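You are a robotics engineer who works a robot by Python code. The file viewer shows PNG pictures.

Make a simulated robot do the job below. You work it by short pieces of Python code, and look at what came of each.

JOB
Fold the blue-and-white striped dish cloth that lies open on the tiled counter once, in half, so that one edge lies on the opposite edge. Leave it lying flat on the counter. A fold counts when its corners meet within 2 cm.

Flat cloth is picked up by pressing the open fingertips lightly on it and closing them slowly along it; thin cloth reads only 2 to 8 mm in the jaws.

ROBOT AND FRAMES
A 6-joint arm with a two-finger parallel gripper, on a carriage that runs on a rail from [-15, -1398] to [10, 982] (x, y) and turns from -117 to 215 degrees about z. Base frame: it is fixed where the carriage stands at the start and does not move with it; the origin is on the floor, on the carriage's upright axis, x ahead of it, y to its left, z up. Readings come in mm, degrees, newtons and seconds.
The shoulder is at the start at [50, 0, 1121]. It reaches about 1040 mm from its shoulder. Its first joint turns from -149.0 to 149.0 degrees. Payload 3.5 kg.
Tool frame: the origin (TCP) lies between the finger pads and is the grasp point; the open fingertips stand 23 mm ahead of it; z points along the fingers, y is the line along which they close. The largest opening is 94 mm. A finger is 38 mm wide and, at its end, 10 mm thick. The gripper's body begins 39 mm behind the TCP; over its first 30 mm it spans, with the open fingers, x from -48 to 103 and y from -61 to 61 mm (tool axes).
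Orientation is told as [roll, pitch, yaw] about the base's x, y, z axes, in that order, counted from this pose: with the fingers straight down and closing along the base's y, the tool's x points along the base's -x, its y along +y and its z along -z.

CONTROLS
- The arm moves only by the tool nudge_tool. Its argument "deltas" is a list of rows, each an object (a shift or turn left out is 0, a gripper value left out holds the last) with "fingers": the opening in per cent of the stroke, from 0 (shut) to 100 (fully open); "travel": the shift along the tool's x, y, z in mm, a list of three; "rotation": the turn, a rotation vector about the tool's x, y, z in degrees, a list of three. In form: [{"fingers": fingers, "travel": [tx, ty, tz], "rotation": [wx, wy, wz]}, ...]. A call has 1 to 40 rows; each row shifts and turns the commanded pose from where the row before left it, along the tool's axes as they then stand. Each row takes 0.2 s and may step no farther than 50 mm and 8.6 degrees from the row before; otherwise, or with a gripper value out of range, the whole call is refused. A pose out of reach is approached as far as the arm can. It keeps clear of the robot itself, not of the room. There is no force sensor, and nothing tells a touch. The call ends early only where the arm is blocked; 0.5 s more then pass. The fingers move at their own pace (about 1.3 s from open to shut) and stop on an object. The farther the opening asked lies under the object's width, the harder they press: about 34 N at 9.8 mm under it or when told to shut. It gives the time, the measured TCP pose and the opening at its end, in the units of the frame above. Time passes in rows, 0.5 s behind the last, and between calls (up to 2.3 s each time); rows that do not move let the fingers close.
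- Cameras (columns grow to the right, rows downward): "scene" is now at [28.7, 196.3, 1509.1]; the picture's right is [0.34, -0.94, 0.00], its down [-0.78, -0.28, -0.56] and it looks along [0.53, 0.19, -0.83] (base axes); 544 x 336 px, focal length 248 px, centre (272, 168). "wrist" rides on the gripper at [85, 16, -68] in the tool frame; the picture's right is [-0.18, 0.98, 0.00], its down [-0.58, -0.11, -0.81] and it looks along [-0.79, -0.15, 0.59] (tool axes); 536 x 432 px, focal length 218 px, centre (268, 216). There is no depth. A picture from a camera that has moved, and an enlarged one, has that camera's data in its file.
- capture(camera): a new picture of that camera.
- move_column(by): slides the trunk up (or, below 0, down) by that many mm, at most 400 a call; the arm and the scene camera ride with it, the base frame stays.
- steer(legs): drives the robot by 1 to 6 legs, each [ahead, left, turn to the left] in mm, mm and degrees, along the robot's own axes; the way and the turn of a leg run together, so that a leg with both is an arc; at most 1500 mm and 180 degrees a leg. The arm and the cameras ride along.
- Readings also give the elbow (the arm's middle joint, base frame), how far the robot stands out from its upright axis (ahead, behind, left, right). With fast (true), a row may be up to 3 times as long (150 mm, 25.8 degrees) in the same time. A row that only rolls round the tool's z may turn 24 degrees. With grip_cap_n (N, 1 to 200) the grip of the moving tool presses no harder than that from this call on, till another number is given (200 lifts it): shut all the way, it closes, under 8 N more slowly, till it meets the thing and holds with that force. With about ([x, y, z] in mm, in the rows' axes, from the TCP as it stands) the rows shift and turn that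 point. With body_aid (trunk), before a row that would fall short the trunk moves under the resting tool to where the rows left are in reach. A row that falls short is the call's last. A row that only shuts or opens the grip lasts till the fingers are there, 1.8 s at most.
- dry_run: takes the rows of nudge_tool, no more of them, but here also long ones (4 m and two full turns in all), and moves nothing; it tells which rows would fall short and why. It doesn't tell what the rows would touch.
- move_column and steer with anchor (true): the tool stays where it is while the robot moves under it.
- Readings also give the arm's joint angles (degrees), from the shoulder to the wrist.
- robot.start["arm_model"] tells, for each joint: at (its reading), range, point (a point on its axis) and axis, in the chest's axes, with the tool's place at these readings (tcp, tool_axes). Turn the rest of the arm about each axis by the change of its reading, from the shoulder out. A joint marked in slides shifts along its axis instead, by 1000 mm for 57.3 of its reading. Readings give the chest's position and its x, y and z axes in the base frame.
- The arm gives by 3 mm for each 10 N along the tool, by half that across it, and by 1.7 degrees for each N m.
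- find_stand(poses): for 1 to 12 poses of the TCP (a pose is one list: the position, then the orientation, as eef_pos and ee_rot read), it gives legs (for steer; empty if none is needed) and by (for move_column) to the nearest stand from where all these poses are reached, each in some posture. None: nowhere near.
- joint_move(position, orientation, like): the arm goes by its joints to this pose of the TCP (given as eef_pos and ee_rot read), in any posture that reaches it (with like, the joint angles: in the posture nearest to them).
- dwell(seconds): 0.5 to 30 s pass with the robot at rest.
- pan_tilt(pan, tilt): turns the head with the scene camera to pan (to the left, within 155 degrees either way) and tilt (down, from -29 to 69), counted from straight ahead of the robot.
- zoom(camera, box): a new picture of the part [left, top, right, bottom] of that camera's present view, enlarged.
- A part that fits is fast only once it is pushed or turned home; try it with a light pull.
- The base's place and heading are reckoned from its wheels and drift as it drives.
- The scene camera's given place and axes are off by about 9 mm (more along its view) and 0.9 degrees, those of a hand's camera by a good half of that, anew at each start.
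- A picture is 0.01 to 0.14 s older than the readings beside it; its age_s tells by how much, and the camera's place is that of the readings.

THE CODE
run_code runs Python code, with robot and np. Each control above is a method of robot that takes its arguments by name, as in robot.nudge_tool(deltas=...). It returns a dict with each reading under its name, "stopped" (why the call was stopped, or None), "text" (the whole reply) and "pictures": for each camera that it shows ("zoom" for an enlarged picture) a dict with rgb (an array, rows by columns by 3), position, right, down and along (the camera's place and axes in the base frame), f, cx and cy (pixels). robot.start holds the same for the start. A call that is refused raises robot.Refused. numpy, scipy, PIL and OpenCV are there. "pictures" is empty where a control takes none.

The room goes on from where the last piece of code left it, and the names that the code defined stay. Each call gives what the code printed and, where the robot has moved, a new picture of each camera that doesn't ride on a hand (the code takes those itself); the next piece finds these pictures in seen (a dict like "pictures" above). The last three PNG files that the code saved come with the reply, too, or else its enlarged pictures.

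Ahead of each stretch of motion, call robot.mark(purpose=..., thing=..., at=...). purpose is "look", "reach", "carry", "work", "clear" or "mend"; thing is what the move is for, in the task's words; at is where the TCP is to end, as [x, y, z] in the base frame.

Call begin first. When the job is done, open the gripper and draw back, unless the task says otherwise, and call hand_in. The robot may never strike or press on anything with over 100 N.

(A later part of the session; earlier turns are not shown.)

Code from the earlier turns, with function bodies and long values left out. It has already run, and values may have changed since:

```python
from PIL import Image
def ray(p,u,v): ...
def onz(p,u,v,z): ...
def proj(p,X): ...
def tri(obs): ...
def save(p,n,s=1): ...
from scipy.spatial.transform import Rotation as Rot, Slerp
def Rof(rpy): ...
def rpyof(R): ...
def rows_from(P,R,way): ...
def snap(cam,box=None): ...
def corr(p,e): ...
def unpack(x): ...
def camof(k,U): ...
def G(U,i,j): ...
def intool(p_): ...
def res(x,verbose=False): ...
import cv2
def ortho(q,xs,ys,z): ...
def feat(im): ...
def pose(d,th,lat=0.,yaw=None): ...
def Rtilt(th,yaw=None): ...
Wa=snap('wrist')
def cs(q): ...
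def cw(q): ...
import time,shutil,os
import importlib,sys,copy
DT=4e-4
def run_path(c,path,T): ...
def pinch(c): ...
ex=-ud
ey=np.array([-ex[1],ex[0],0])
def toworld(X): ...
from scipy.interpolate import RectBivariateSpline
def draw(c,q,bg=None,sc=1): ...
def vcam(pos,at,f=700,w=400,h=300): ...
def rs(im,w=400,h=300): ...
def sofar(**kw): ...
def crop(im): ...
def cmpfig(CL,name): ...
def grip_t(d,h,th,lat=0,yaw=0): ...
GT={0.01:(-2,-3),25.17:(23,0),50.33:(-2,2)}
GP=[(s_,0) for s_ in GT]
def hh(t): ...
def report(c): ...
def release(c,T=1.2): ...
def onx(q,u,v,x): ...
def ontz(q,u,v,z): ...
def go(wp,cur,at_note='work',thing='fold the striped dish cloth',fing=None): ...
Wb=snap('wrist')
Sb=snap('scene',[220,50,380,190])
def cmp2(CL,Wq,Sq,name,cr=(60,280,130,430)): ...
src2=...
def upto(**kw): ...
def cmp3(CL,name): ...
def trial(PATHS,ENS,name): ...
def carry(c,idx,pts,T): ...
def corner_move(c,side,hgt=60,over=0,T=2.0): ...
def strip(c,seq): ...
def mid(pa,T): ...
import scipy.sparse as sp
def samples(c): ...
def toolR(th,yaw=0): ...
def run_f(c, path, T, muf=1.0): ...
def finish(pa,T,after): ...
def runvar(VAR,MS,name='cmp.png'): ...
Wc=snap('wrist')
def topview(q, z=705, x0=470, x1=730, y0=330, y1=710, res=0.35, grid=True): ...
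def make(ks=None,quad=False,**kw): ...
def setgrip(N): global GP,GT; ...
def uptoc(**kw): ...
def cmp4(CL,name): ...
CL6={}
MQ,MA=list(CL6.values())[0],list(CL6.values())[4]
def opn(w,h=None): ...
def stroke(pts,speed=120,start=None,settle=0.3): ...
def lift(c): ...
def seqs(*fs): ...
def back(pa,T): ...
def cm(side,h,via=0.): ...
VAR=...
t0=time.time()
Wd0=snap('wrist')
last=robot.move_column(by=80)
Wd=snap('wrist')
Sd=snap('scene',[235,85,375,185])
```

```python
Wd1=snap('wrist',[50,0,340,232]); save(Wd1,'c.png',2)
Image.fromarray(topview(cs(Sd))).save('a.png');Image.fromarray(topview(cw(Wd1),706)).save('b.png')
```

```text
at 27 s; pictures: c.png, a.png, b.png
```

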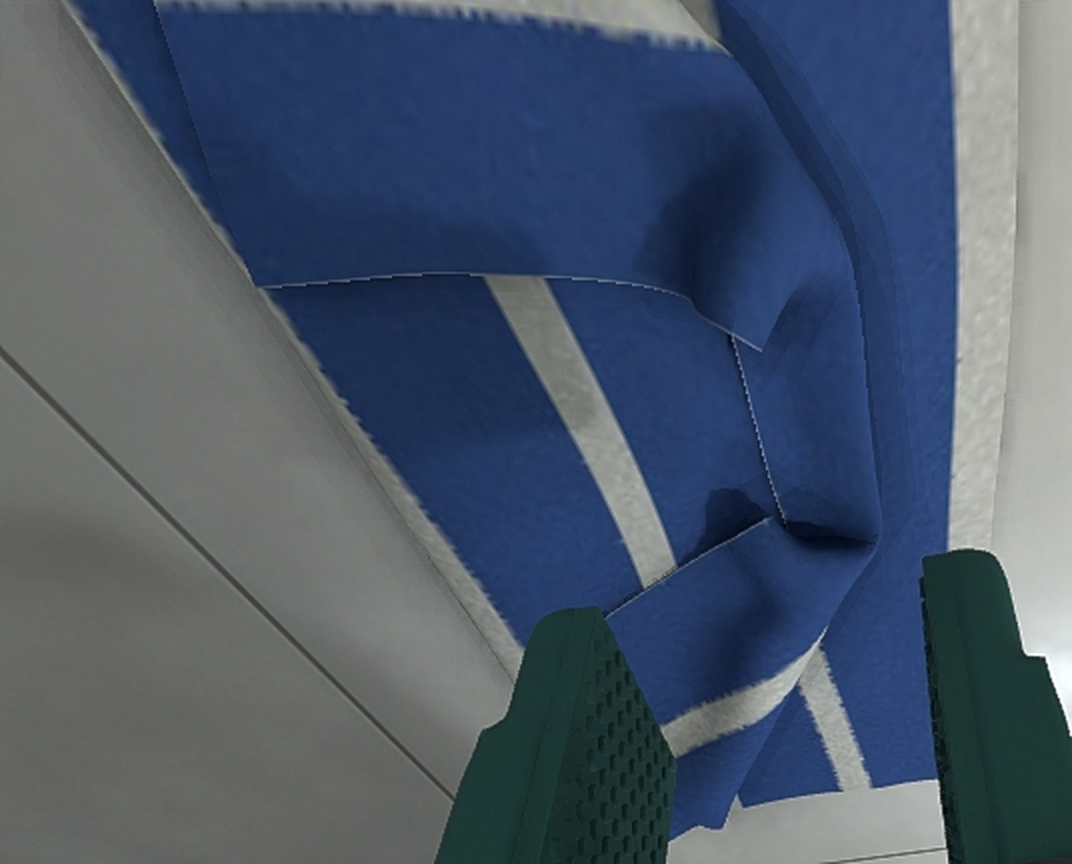

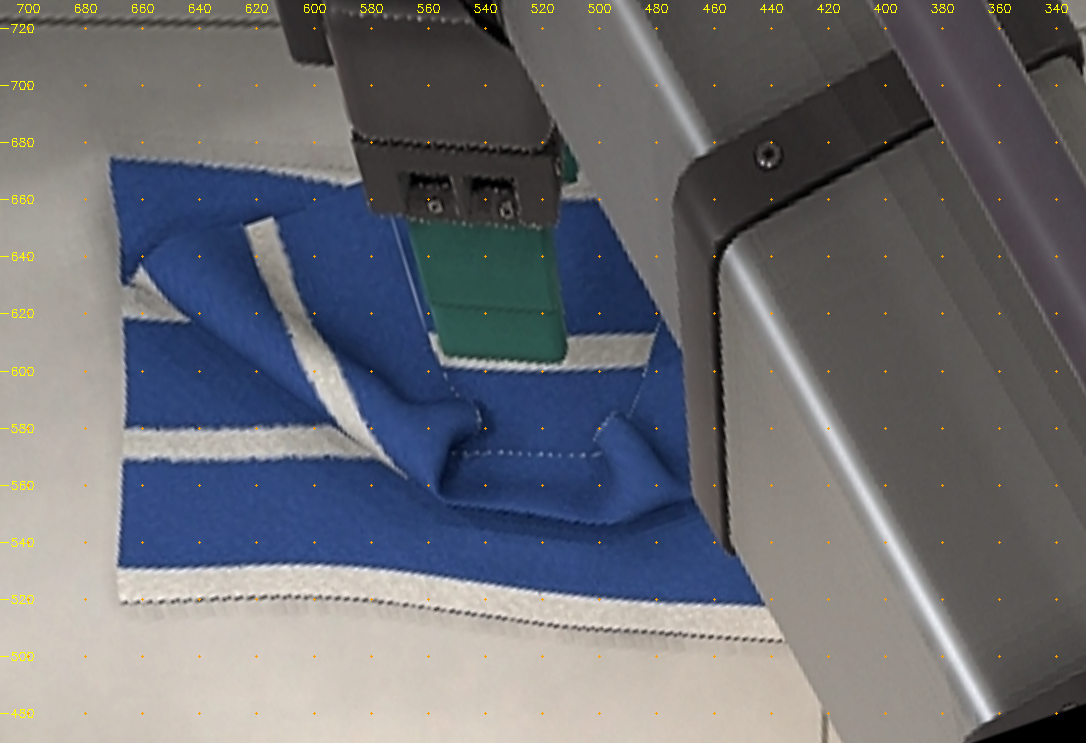

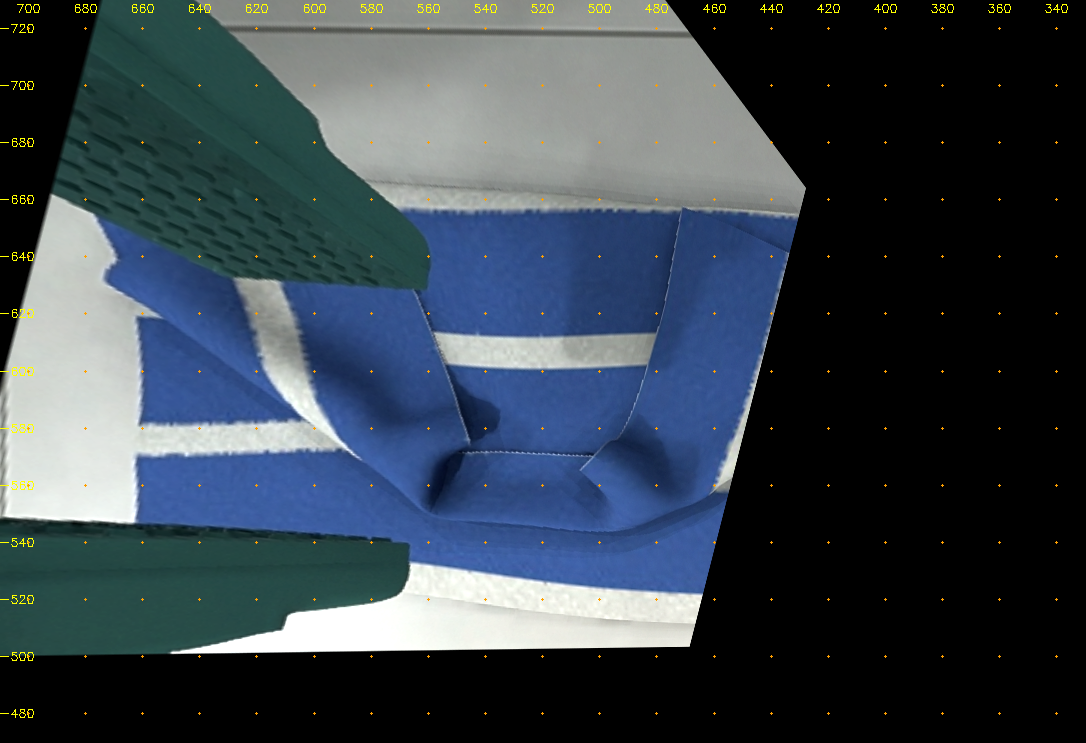

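```python
src3=src2.replace("dg=diag if diag<2 else (i+j)%2","dg=diag if diag<2 else (i+j+diag)%2")
MC={};exec(src3,MC)
from scipy.interpolate import BSpline
def smooth_basis(N,n):
    # cubic B-spline limit curve with fixed ends
    u=np.linspace(0,N-1,n);E_=np.vstack([2*np.eye(N)[0]-np.eye(N)[1],np.eye(N),2*np.eye(N)[-1]-np.eye(N)[-2]])
    return BSpline(np.arange(-3,N+3),E_,3)(u)
def draw(c,q,bg=None,sc=1):
    N=c.N;B=smooth_basis(N,49);Xw=toworld(c.x).reshape(N,N,3);F=np.einsum('ai,bj,ijk->abk',B,B[::2],Xw)
    im=(q['rgb'].copy() if bg is None else np.full_like(q['rgb'],bg))
    P=np.stack([F[:-1,:-1],F[1:,:-1],F[1:,1:],F[:-1,1:]],2);D=P-q['position'];a=D@q['along']
    uv=np.stack([q['cx']+q['f']*(D@q['right'])/a,q['cy']+q['f']*(D@q['down'])/a],-1)
    n=np.cross(P[:,:,2]-P[:,:,0],P[:,:,3]-P[:,:,1]);n/=np.linalg.norm(n,axis=-1)[...,None];face=(n*D[:,:,0]).sum(-1)>0
    dist=np.linalg.norm(D.mean(2),axis=-1)-2.5*(P[...,2].mean(2)-700).clip(0,10)
    for k in np.argsort(-dist.ravel()):
        i,j=divmod(k,dist.shape[1])
        if a[i,j].min()<5: continue
        col=np.array([200,200,190] if i%8>=6 else ([40,70,160] if face[i,j] else [170,70,60]))*(0.55+0.45*abs(n[i,j,2]))
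        cv2.fillConvexPoly(im,(uv[i,j]*16).astype(np.int32),[int(v) for v in col],cv2.LINE_8,4)
    return im
def setgrip(N):
    global GT,GP
    GT={30.2:(22,0),52:(1,2)};GP=[(s_,0) for s_ in GT]
def uptod(**kw):
    c=uptoc(**kw);c.xc=c.x.copy();release(c,0.8);return c
def cmp5(CL,name):
    cp=lambda im: rs(im[60:280,130:430],330,250);cq=lambda im: rs(im[70:290,60:360],330,250);r2=lambda im: rs(im,330,250)
    tiles=[np.hstack([r2(Wa['rgb']),r2(Wb['rgb']),cp(Sb['rgb']),r2(Wc['rgb']),r2(Wd['rgb']),cq(Sd['rgb'])])]
    for k,c in CL.items():
        def at(x): c2=copy.copy(c);c2.x=x;return c2
        im=np.ascontiguousarray(np.hstack([r2(draw(at(c.xa),cw(Wa),120)),r2(draw(at(c.xb),cw(Wb),120)),cp(draw(at(c.xb),cs(Sb),120)),r2(draw(at(c.xc),cw(Wc),120)),r2(draw(c,cw(Wd),120)),cq(draw(c,cs(Sd),120))]))
        cv2.putText(im,str(k),(5,240),0,0.6,(255,255,0),2);tiles.append(im)
    Image.fromarray(np.vstack(tiles)).save(name)
t0=time.time();CL7={}
for kw in [dict(Lb=20,ke=2e5,diag=2),dict(Lb=20,ke=2e5,diag=3),dict(Lb=25,ke=2e5,diag=2),dict(Lb=25,ke=2e5,diag=3),dict(Lb=20,ke=3e4,diag=0),dict(Lb=20,ke=5e4,diag=2)]:
    CL7[str(kw)]=uptod(N=11,quad=True,**kw)
cmp5(CL7,'cmp.png');print(time.time()-t0)
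for k,c in CL7.items(): print(k,toworld(c.xb)[[0,c.N-1]].round(0).tolist(),toworld(c.x)[[0,c.N-1]].round(0).tolist())
```

```text
56.03859877586365
{'Lb': 20, 'ke': 200000.0, 'diag': 2} [[607.0, 377.0, 706.0], [626.0, 652.0, 706.0]] [[563.0, 367.0, 706.0], [583.0, 668.0, 706.0]]
{'Lb': 20, 'ke': 200000.0, 'diag': 3} [[611.0, 379.0, 706.0], [630.0, 650.0, 706.0]] [[559.0, 367.0, 706.0], [580.0, 668.0, 706.0]]
{'Lb': 25, 'ke': 200000.0, 'diag': 2} [[706.0, 445.0, 700.0], [715.0, 572.0, 700.0]] [[620.0, 363.0, 706.0], [641.0, 664.0, 706.0]]
{'Lb': 25, 'ke': 200000.0, 'diag': 3} [[611.0, 375.0, 706.0], [630.0, 654.0, 706.0]] [[559.0, 367.0, 706.0], [580.0, 668.0, 706.0]]
{'Lb': 20, 'ke': 30000.0, 'diag': 0} [[604.0, 371.0, 706.0], [741.0, 544.0, 700.0]] [[545.0, 369.0, 706.0], [679.0, 515.0, 700.0]]
{'Lb': 20, 'ke': 50000.0, 'diag': 2} [[716.0, 450.0, 700.0], [724.0, 566.0, 700.0]] [[627.0, 451.0, 706.0], [636.0, 577.0, 706.0]]
at 27 s; pictures: cmp.png
```

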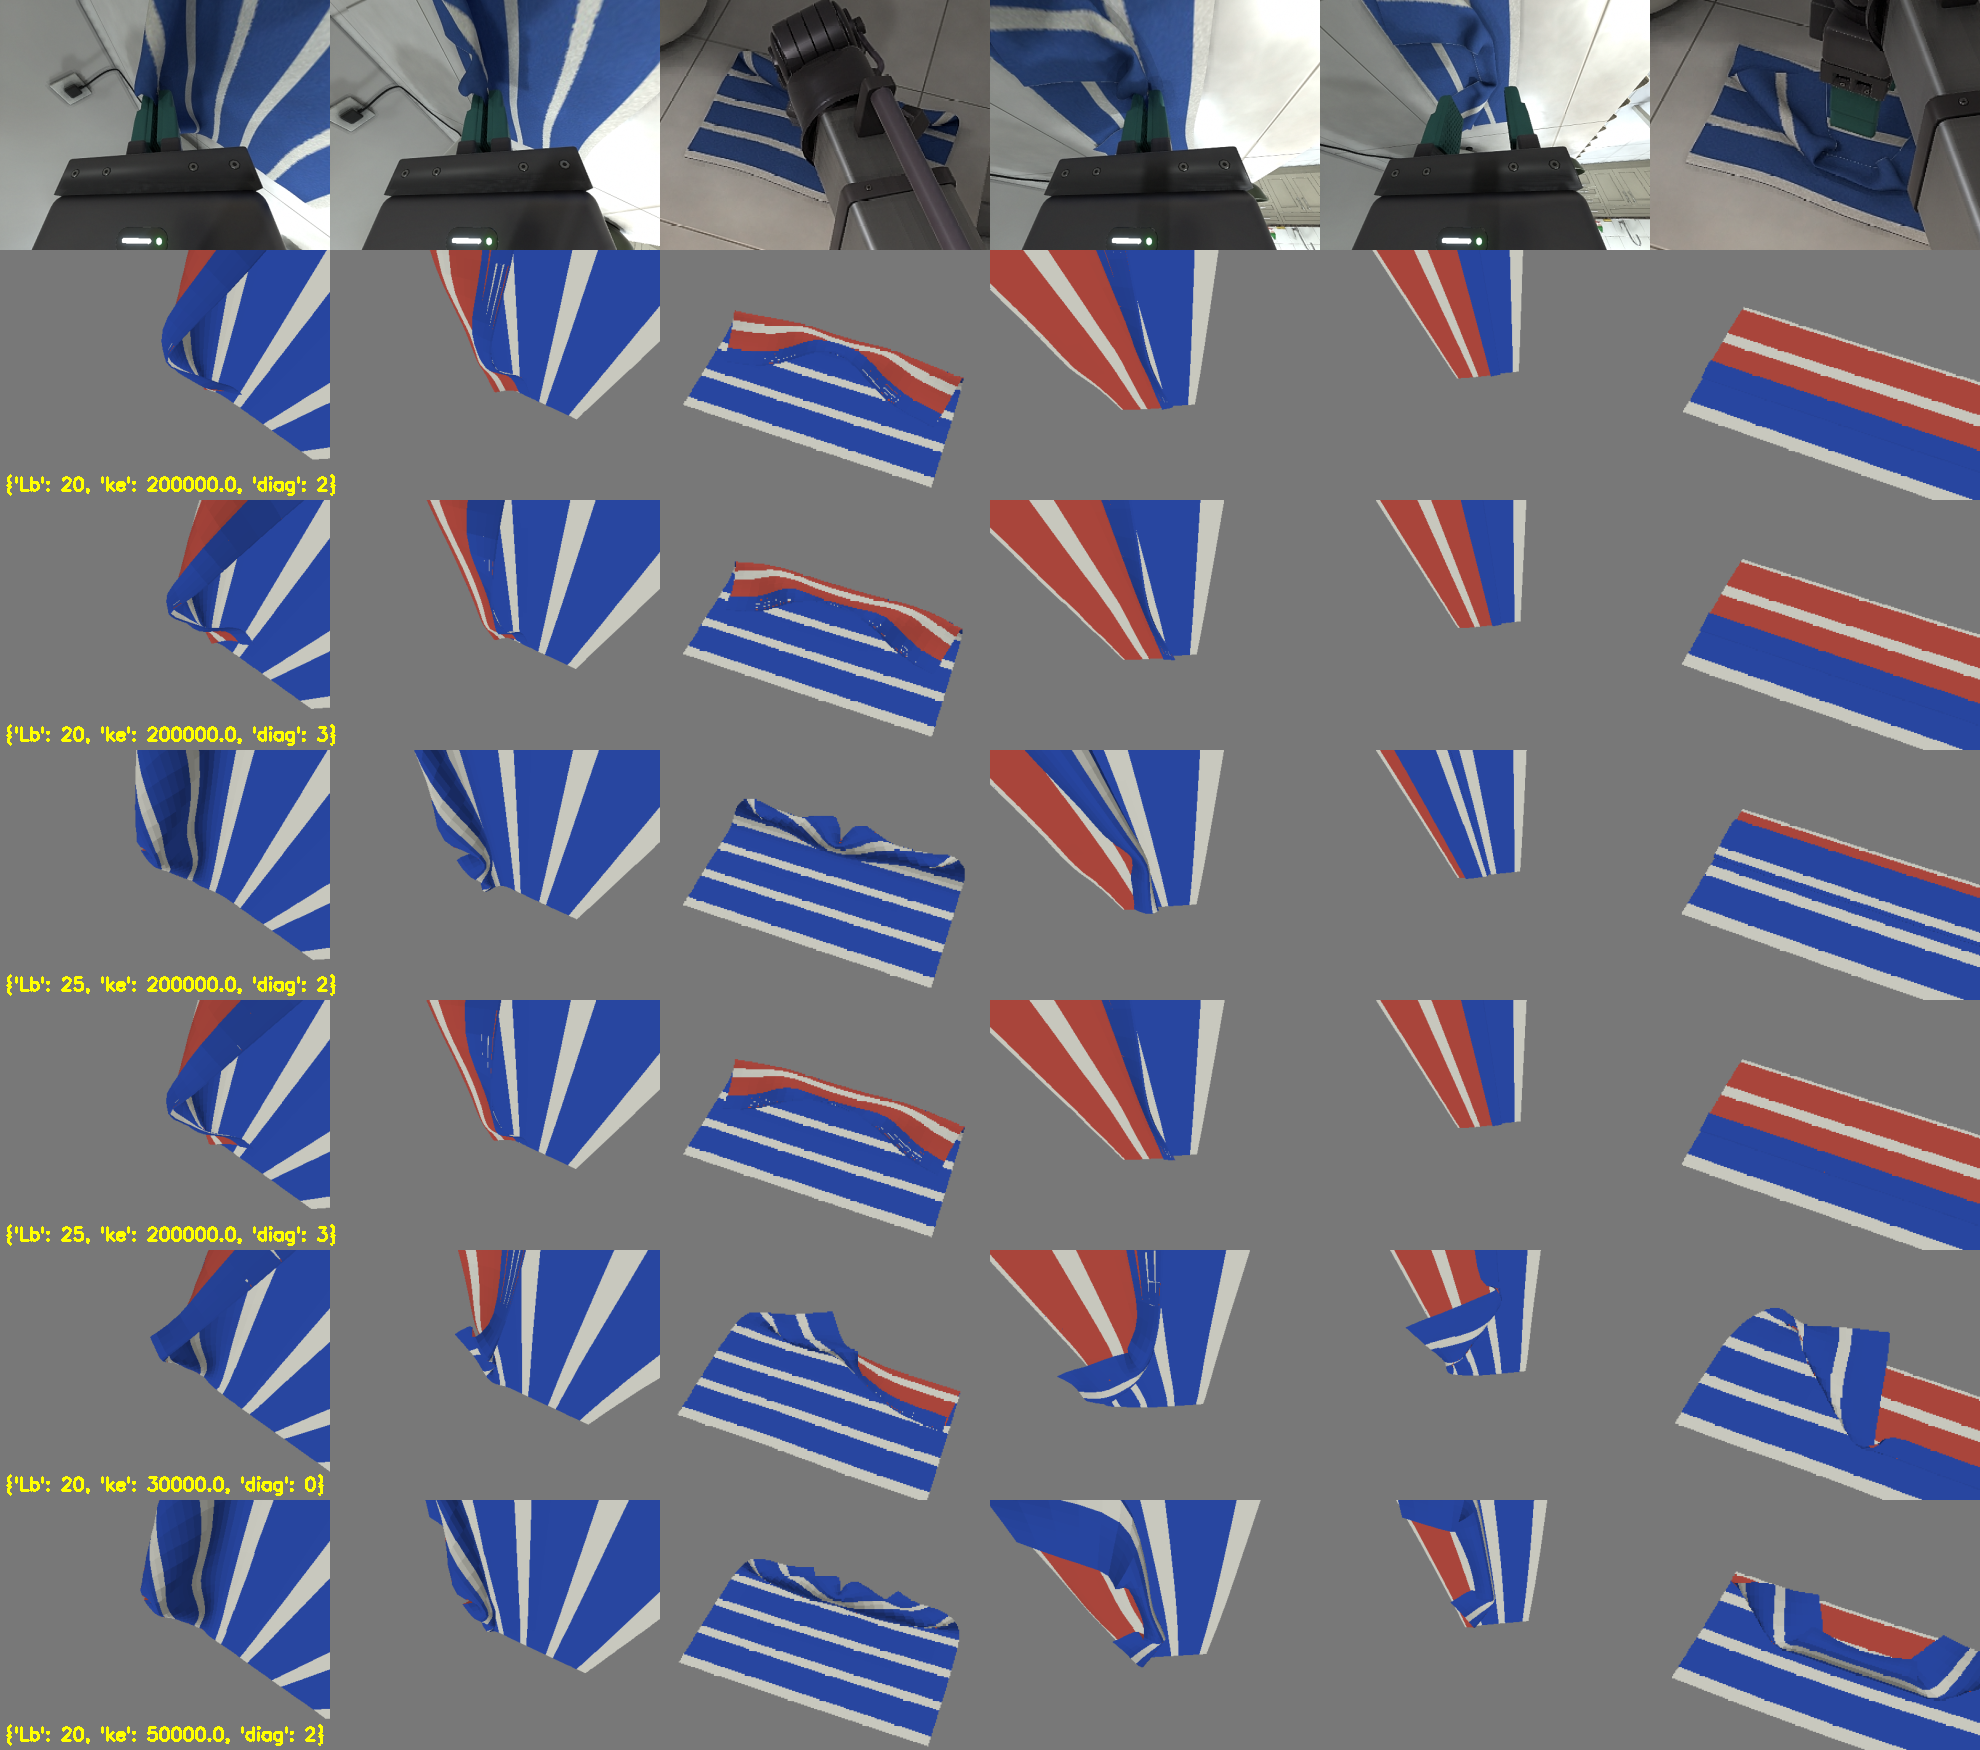

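```python
def level_move(P0,rpy0,Pt,rpyt,f0=None,f1=None,N=None,purpose='mend',thing='left corner of the striped dish cloth',at=None):
    P0=np.array(P0,float);Pt=np.array(Pt,float);Ra=Rof(rpy0);Rt=Rof(rpyt)
    ang=Rot.from_matrix(Ra.T@Rt).magnitude()*180/np.pi
    if N is None: N=int(max(1,np.ceil(np.linalg.norm(Pt[:2]-P0[:2])/28),np.ceil(ang/6.5)))
    sl=Slerp([0,1],Rot.from_matrix([Ra,Rt]));way=[];wz=P0[2]-172*Ra[2,2]
    for i in range(1,N+1):
        s=i/N;e=0.5*s+0.5*(3*s*s-2*s**3);R=sl(e).as_matrix();P=P0+(Pt-P0)*e;P[2]=wz+172*R[2,2]
        way.append((P,R,f1))
    rows=rows_from(P0,Ra,way);d=robot.dry_run(deltas=rows)['text']
    if not d.startswith('every'): print(d);return None
    robot.mark(purpose=purpose,thing=thing,at=[float(v) for v in (Pt if at is None else at)])
    r_=robot.nudge_tool(deltas=rows);show(r_);return r_
def show(r_): print({k:r_[k] for k in ('t','eef_pos','ee_rot','grip_width','trunk travel left (down, up)','stopped')},r_['chest axes'][0],[l for l in r_['text'].split('\n') if 'reach' in l or 'stopped' in l])
last=level_move([563.1,517.3,813.8],[0,0,86.1],[648,585,813.8],[0,0,62.5],f1=40,at=[648,585,730])
We=snap('wrist'); save(We,'w.png',2)
We1=snap('wrist',[150,0,400,200]); Image.fromarray(topview(cw(We1),706,x0=560,x1=730,y0=490,y1=700,res=0.2)).save('b.png')
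Se=snap('scene',[235,85,375,185]); Image.fromarray(topview(cs(Se),706)).save('a.png')
```

```text
{'t': 28.1, 'eef_pos': [648.1, 586.2, 814.0], 'ee_rot': [-0.3, 0.1, 62.5], 'grip_width': 38.0, 'trunk travel left (down, up)': [-511.0, 459.0], 'stopped': None} [1.0, -0.004, -0.0001] []
at 28 s; pictures: scene, w.png, b.png, a.png
```

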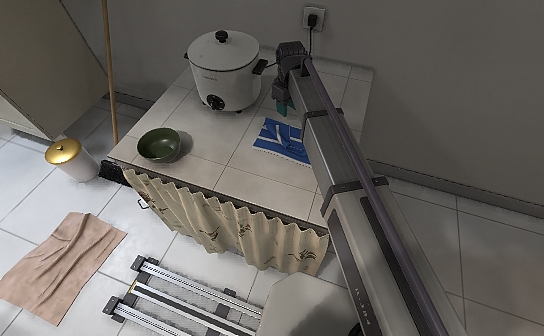

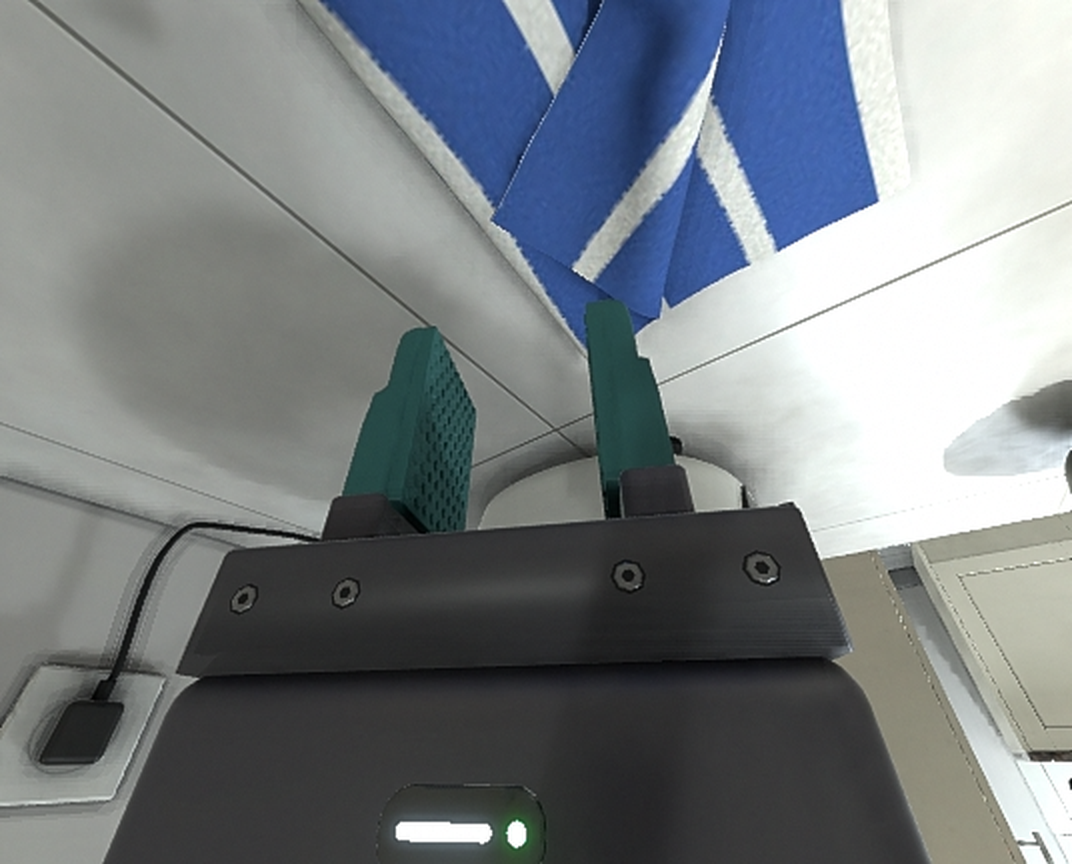

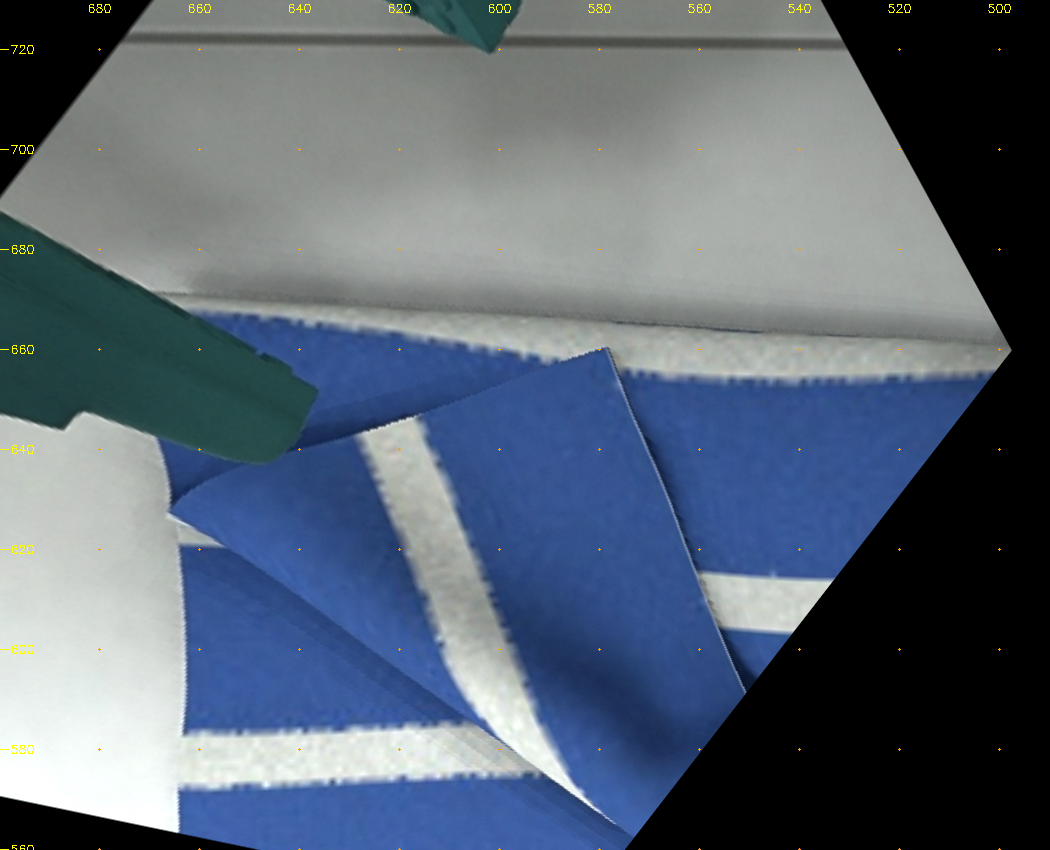

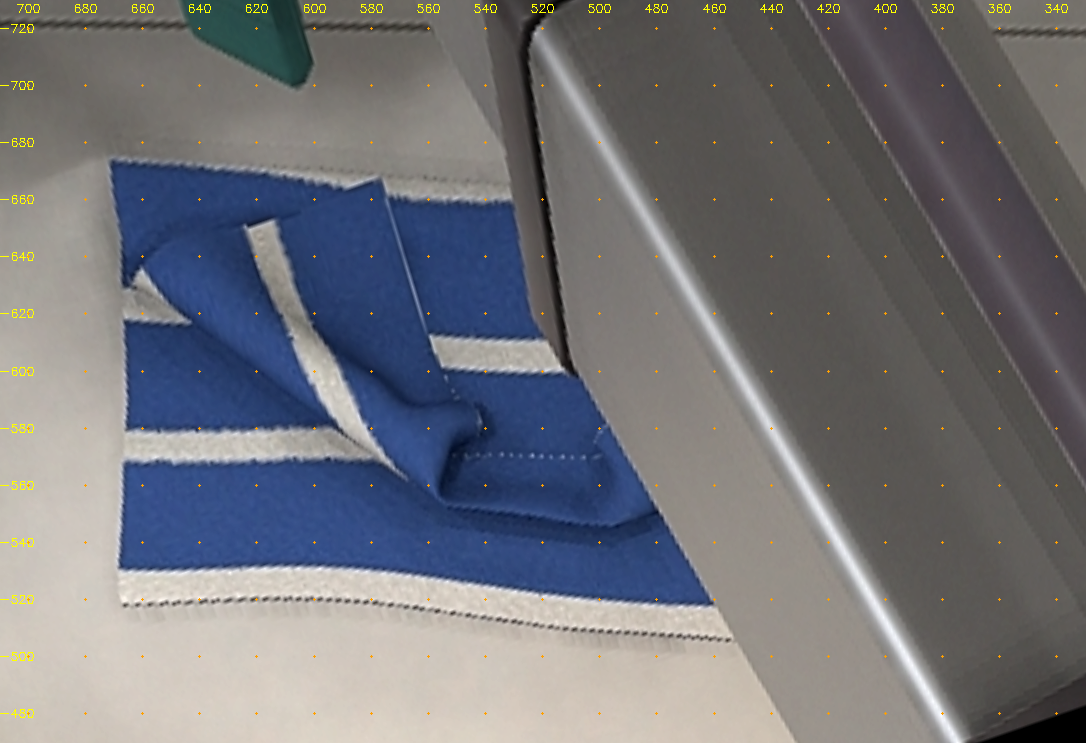

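```python
We2=snap('wrist',[225,70,335,160]); save(We2,'a.png',2)
Se2=snap('scene',[265,112,310,142]); save(Se2,'b.png',2)
print(cw(We2)['position'],cs(Se2)['position'])
```

```text
[589.63492244 517.23295895 879.15121247] [  39.04716561  432.35362347 1365.60828196]
at 28 s; pictures: a.png, b.png
```

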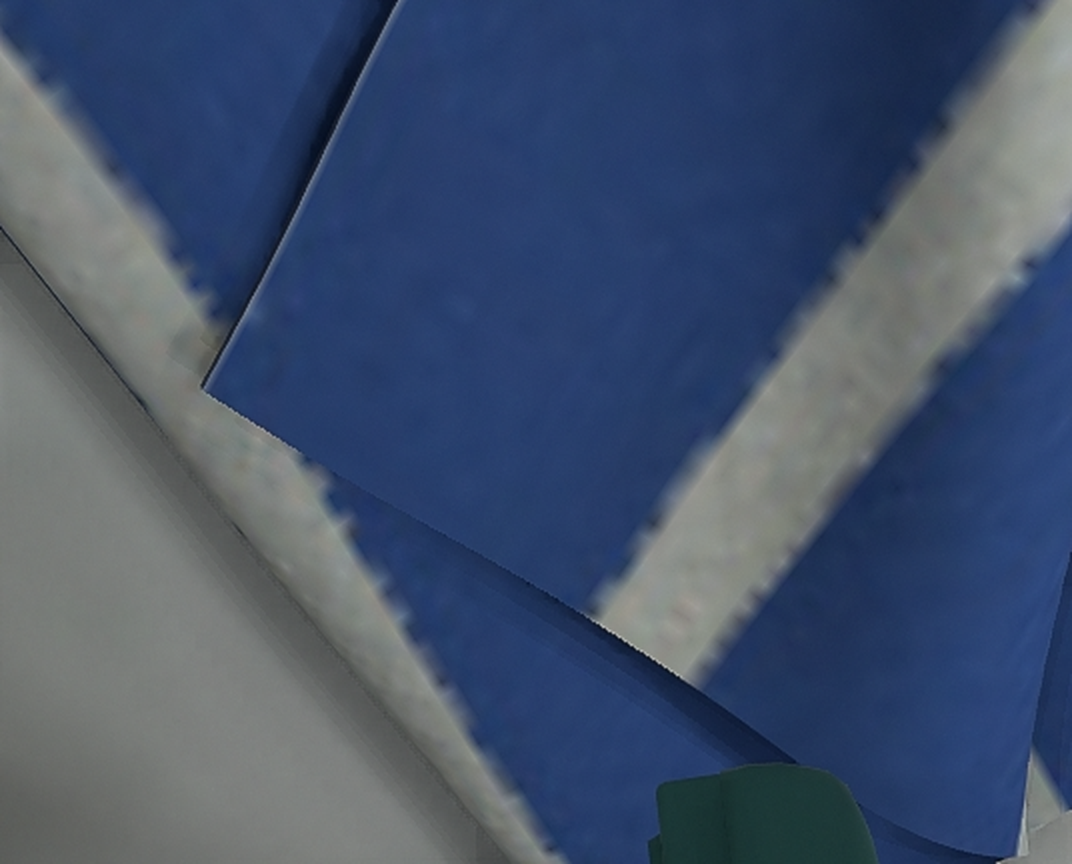

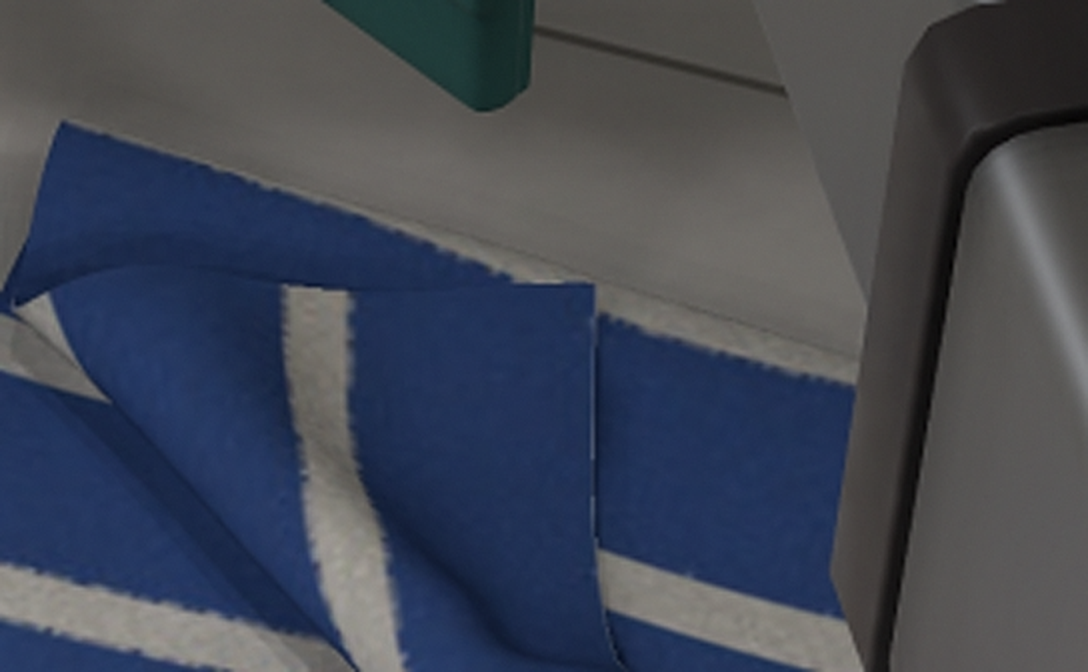

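```python
a,b=cw(We2),cs(Se2)
for n,pa,pb in [('C',(203,388),(594,283)),('stripe s38',(594,619),(352,291)),('stripe s50',(693,683),(284,285)),('loop',(1017,858),(50,292))]:
    X,e=tri([(a,pa[0]/2,pa[1]/2),(b,pb[0]/2,pb[1]/2)]);print(n,X.round(1),np.round(e,1))
aw=cw(We);bs=cs(Se)
# reference: near-left corner and stripe ends of the lower layer
for n,pa,pb in [('NL white/blue',(877,200),(192,411)),('stripe',(776,251),(222,355)),('stripe',(749,265),(230,342))]:
    X,e=tri([(aw,pa[0]/2,pa[1]/2),(bs,pb[0]/2,pb[1]/2)]);print(n,X.round(1),np.round(e,1))
print('C in Wc',tri([(a,203/2,388/2),(cw(Wc),336/2,516/2)]))
print('right C',tri([(cw(Wd1),256/2,288/2),(cw(Wd0),104/2,297/2)]))
```

```text
C [655.2 573.9 718.8] [0. 0.]
stripe s38 [643.1 610.7 716.4] [0.1 0.1]
stripe s50 [639.4 620.9 717.7] [0.1 0.1]
loop [624.6 655.5 718.9] [0. 0.]
NL white/blue [533.7 670.2 699.1] [0.1 0.1]
stripe [572.2 668.  701.1] [0.5 0.5]
stripe [583.5 668.1 699.9] [0. 0.]
C in Wc (array([655.51709734, 571.91175337, 721.49337142]), [1.7653821961929892, 1.765382196193118])
right C (array([652.4988734 , 469.19546208, 713.15019523]), [0.3541917805091105, 0.3541917805091188])
at 28 s; pictures: none, as the robot has not moved
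```

```python
src4=src3.replace("""        d2=(x*x).sum(1)[:,None]+(c*c).sum(1)[None]-2*x@c.T;hh=x@nn.T-(c*nn).sum(1)[None]
        pv,pt=np.nonzero((d2<(0.85*s.h+4)**2)&(abs(hh)<s.th+7)&~s.near)
""","""        pr=cKDTree(x).sparse_distance_matrix(cKDTree(c),0.75*s.h+3.5,output_type='ndarray');pv,pt=pr['i'],pr['j']
        ok=~s.near[pv,pt];pv,pt=pv[ok],pt[ok]
""").replace("""        pv,pt,w=pv[ok],pt[ok],w[ok];sg=np.sign(hh[pv,pt]);new={}
        for i,(a_,h_) in enumerate(zip(pv,hh[pv,pt])):
            key=(a_,pt[i]);
            if key in s.side: sg[i]=s.side[key]
            new[key]=sg[i]
        s.side=new;""","""        pv,pt,w=pv[ok],pt[ok],w[ok];sg=np.sign(((x[pv]-c[pt])*nn[pt]).sum(1));key=pv*100000+pt
        if len(s.side):
            _,i0,i1=np.intersect1d(key,s.side[0],return_indices=True);sg[i0]=s.side[1][i1]
        s.side=(key,sg);""").replace("import numpy as np, scipy.sparse as sp","import numpy as np, scipy.sparse as sp\nfrom scipy.spatial import cKDTree")
MC={};exec(src4,MC)
def setgrip(N):
    global GT,GP
    GT={12:(3,-2),31:(21,0),50:(3,2)};GP=[(s_,t_) for s_ in GT for t_ in (-10,0,10)]
def brief(c):
    X=toworld(c.x);N=c.N
    return 'FR %s FL %s loop %.0f top %.0f near %.0f'%(X[0].round(0),X[N-1].round(0),X.reshape(N,N,3)[N//2-3:N//2+2,N//2,2].max(),X[:,2].max(),X[N*(N-1)+N//2,0])
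t0=time.time();CL8={}
for kw in [dict(Lb=14,N=29,ke=1e6,diag=2,muc=0.9,mu=0.6),dict(Lb=16,N=29,ke=5e5,diag=2,muc=0.9,mu=0.6),dict(Lb=18,N=16,ke=1e5,diag=2,muc=0.9,mu=0.6)]:
    c=CL8[str(kw)]=uptod(**kw);print(kw,brief(c),time.time()-t0)
cmp5(CL8,'cmp.png')
```

```text
{'Lb': 14, 'N': 29, 'ke': 1000000.0, 'diag': 2, 'muc': 0.9, 'mu': 0.6} FR [669. 440. 700.] FL [679. 580. 700.] loop 710 top 724 near 508 41.602264642715454
{'Lb': 16, 'N': 29, 'ke': 500000.0, 'diag': 2, 'muc': 0.9, 'mu': 0.6} FR [659. 435. 713.] FL [669. 589. 713.] loop 713 top 725 near 504 83.30174899101257
{'Lb': 18, 'N': 16, 'ke': 100000.0, 'diag': 2, 'muc': 0.9, 'mu': 0.6} FR [599. 367. 707.] FL [631. 659. 706.] loop 717 top 723 near 510 104.41569685935974
at 28 s; pictures: cmp.png
```

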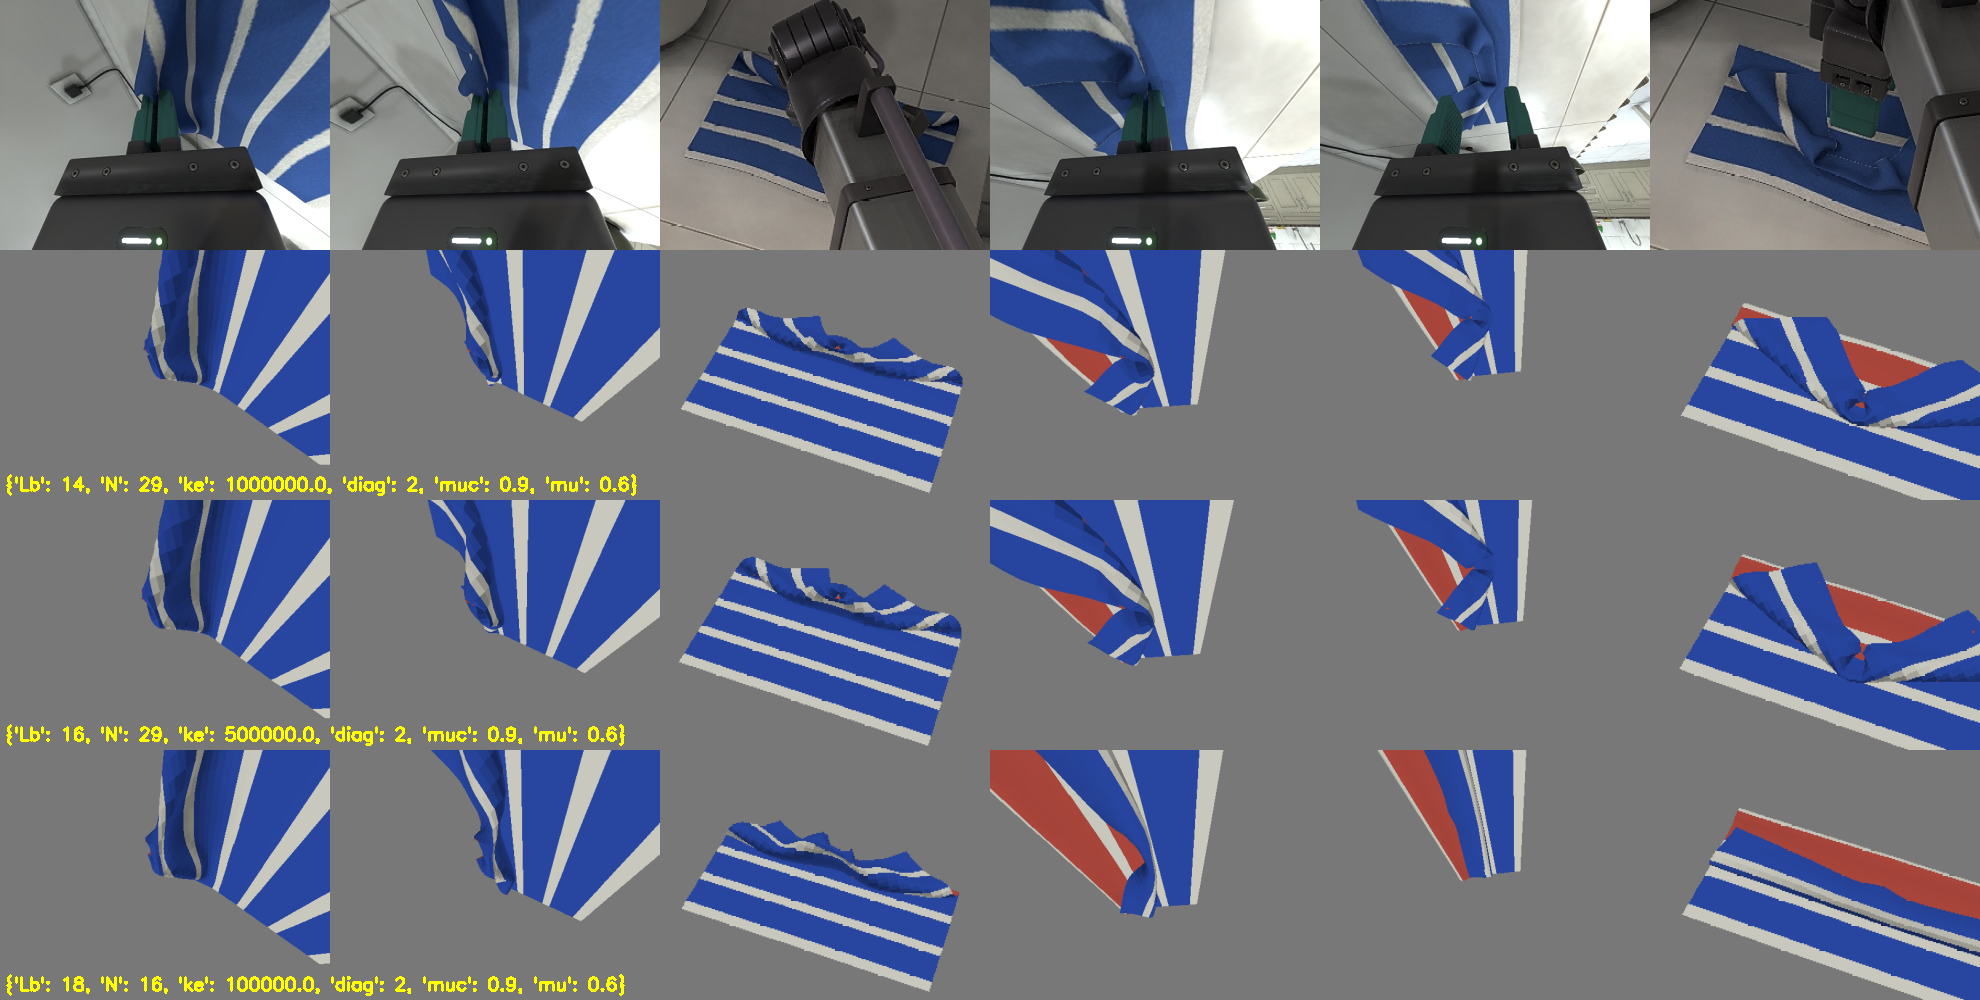

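```python
def tomodel(P):
    P=np.atleast_2d(np.array(P,float))-np.array([767.3,504.3,700.5]);return np.c_[P@ex-29,P@ey,P[:,2]]
def samples(c):
    if not hasattr(c,'Sm2'):
        g=np.linspace(0.001,c.L-0.001,45);e=np.linspace(0.001,c.L-0.001,101)
        pts=[(a_,b_-c.L/2) for a_ in g for b_ in g]+[(0.001,b_-c.L/2) for b_ in e]+[(a_,sg*(c.L/2-0.001)) for a_ in e for sg in (-1,1)]
        c.Sm2=sp.csr_matrix(c.bary(pts));c.Sm2.data[abs(c.Sm2.data)<1e-3]=0;c.Sm2.eliminate_zeros();c.anc=np.zeros((len(pts),3))
    return c.Sm2
def run_g(c,path,T,muf=1.0):
    # path rows: world tip centre x,y,z, roll,pitch,yaw, opening
    path=np.array(path,float);n=max(5,int(T/DT));S=samples(c);Rw=np.array([ex,ey,[0,0,1]]);rad=1.5
    def at(s):
        s=s*(len(path)-1);i=min(int(s),len(path)-2);p_=path[i]+(path[i+1]-path[i])*(s-i);return tomodel(p_[:3])[0],Rw@Rof(p_[3:6]),p_[6]
    for k in range(n):
        if k%5==0:
            o,R,w_=at(k/n);o2,R2,w2=at(min(1,(k+5)/n));X=S@c.x;L=(X-o)@R
            m=(abs(L[:,0])<23)&(L[:,2]<4)&(abs(abs(L[:,1])-w_/2-5)<9);act=np.nonzero(m)[0];c.anc[~m]=0;Sa_=S[act];St=Sa_.T.tocsr()
            L2=L[act].copy();L2[:,1]+=np.sign(L2[:,1])*(w2-w_)/2;vf=(o2+L2@R2.T-X[act])/(5*DT)
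        def ext(z):
            if not len(act): return 0
            L=(Sa_@z.x-o-vf*DT*(k%5))@R;sg=np.sign(L[:,1]);Q=np.c_[abs(L[:,0])-18.5,abs(abs(L[:,1])-w_/2-5)-4.5,L[:,2]+0.5]
            nn=np.maximum(Q,0);ds=np.linalg.norm(nn,axis=1);ins=ds==0
            nn[ins,Q[ins].argmax(1)]=1;ds[ins]=Q[ins].max(1);nn/=np.linalg.norm(nn,axis=1)[:,None]+1e-12
            nn*=np.c_[np.sign(L[:,0]),sg*np.sign(abs(L[:,1])-w_/2-5),np.ones(len(L))];nn=nn@R.T
            rv=Sa_@z.v-vf;vn=(rv*nn).sum(1);fn=np.where(ds<rad+.5,np.maximum(0,1e5*(rad+.5-ds)-60*vn),0)
            a_=z.anc[act]+rv*DT;a_-=(a_*nn).sum(1)[:,None]*nn;l=np.linalg.norm(a_,axis=1)+1e-9;a_*=np.minimum(1,muf*fn/(8e4*l))[:,None];z.anc[act]=a_
            return St@(nn*fn[:,None]-8e4*a_-30*(rv-vn[:,None]*nn)*(fn>0)[:,None])
        c.step(DT,ext=ext)
    c.g=path[-1]
def init_like(**kw):
    # start from the fine model's shape, then draw the measured points into place
    F=list(CL8.values())[1];g=np.linspace(0,302,F.N);c=make(**kw);gg=np.linspace(0,302,c.N)
    X=np.stack([RectBivariateSpline(g,g,F.x.reshape(F.N,F.N,3)[...,k],kx=1,ky=1)(gg,gg) for k in range(3)],-1).reshape(-1,3);X[:,0]+=10;X[:,2]*=1.4;c.x=X
    if hasattr(c,'tp'): c.bend(1.)
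    mp=[((0.01,150.99),(655.2,573.9,719)),((0.01,-150.99),(650,468,719)),((44,150.99),(641,616,717)),((0.01,0),(571,520,707)),((30,0),(543,520,706)),((30,25),(545,545,706)),((0.01,25),(571,545,707)),((30,-20),(542,498,706)),((301.99,150.99),(522.5,669.5,700.5)),((301.99,-150.99),(501,367,700.5)),((94,0),(606,514,704)),((94,80),(611,592,704)),((94,-80),(600,434,704))]
    W=c.bary([m[0] for m in mp]);tg=tomodel([m[1] for m in mp]);t0_=W@c.x;n=int(1.2/DT);d0=c.damp;c.damp=15
    for k in range(n): c.step(DT,W,t0_+(tg-t0_)*min(1,1.5*k/n),kp=1e5)
    release(c,0.4);c.damp=d0;release(c,0.3);return c
t0=time.time();CL9={}
for kw in [dict(N=12,Lb=20,ke=1e5,diag=2,quad=True),dict(N=12,Lb=18,ke=5e4,diag=0,quad=True),dict(N=11,Lb=20,ke=1e5,diag=2,quad=True),dict(N=13,Lb=18,ke=1e5,diag=3,quad=True),dict(N=14,Lb=17,ke=1e5,diag=2,quad=True),dict(N=16,Lb=16,ke=2e5,diag=2),dict(N=29,Lb=16,ke=5e5,diag=2)]:
    c=CL9[str(kw)]=init_like(muc=0.9,mu=0.8,**kw);print(kw,brief(c))
cq=lambda im: rs(im[70:290,60:360],330,250);r2=lambda im: rs(im,330,250)
t=[np.hstack([r2(Wd['rgb']),cq(Sd['rgb']),r2(We['rgb'])])]+[np.hstack([r2(draw(c,cw(Wd),120)),cq(draw(c,cs(Sd),120)),r2(draw(c,cw(We),120))]) for c in CL9.values()]
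Image.fromarray(np.hstack([np.vstack(t[:4]),np.vstack(t[4:])])).save('cmp.png');print(time.time()-t0)
```

```text
{'N': 12, 'Lb': 20, 'ke': 100000.0, 'diag': 2, 'quad': True} FR [617. 473. 707.] FL [614. 596. 706.] loop 724 top 737 near 515
{'N': 12, 'Lb': 18, 'ke': 50000.0, 'diag': 0, 'quad': True} FR [551. 367. 706.] FL [612. 572. 706.] loop 725 top 731 near 515
{'N': 11, 'Lb': 20, 'ke': 100000.0, 'diag': 2, 'quad': True} FR [632. 483. 706.] FL [636. 544. 707.] loop 703 top 709 near 514
{'N': 13, 'Lb': 18, 'ke': 100000.0, 'diag': 3, 'quad': True} FR [638. 487. 706.] FL [642. 538. 706.] loop 703 top 709 near 514
{'N': 14, 'Lb': 17, 'ke': 100000.0, 'diag': 2, 'quad': True} FR [652. 488. 706.] FL [649. 564. 720.] loop 721 top 729 near 515
{'N': 16, 'Lb': 16, 'ke': 200000.0, 'diag': 2} FR [639. 467. 717.] FL [654. 596. 715.] loop 714 top 732 near 515
{'N': 29, 'Lb': 16, 'ke': 500000.0, 'diag': 2} FR [535. 403. 741.] FL [524. 672. 706.] loop 714 top 741 near 514
28.983927726745605
at 28 s; pictures: cmp.png
```

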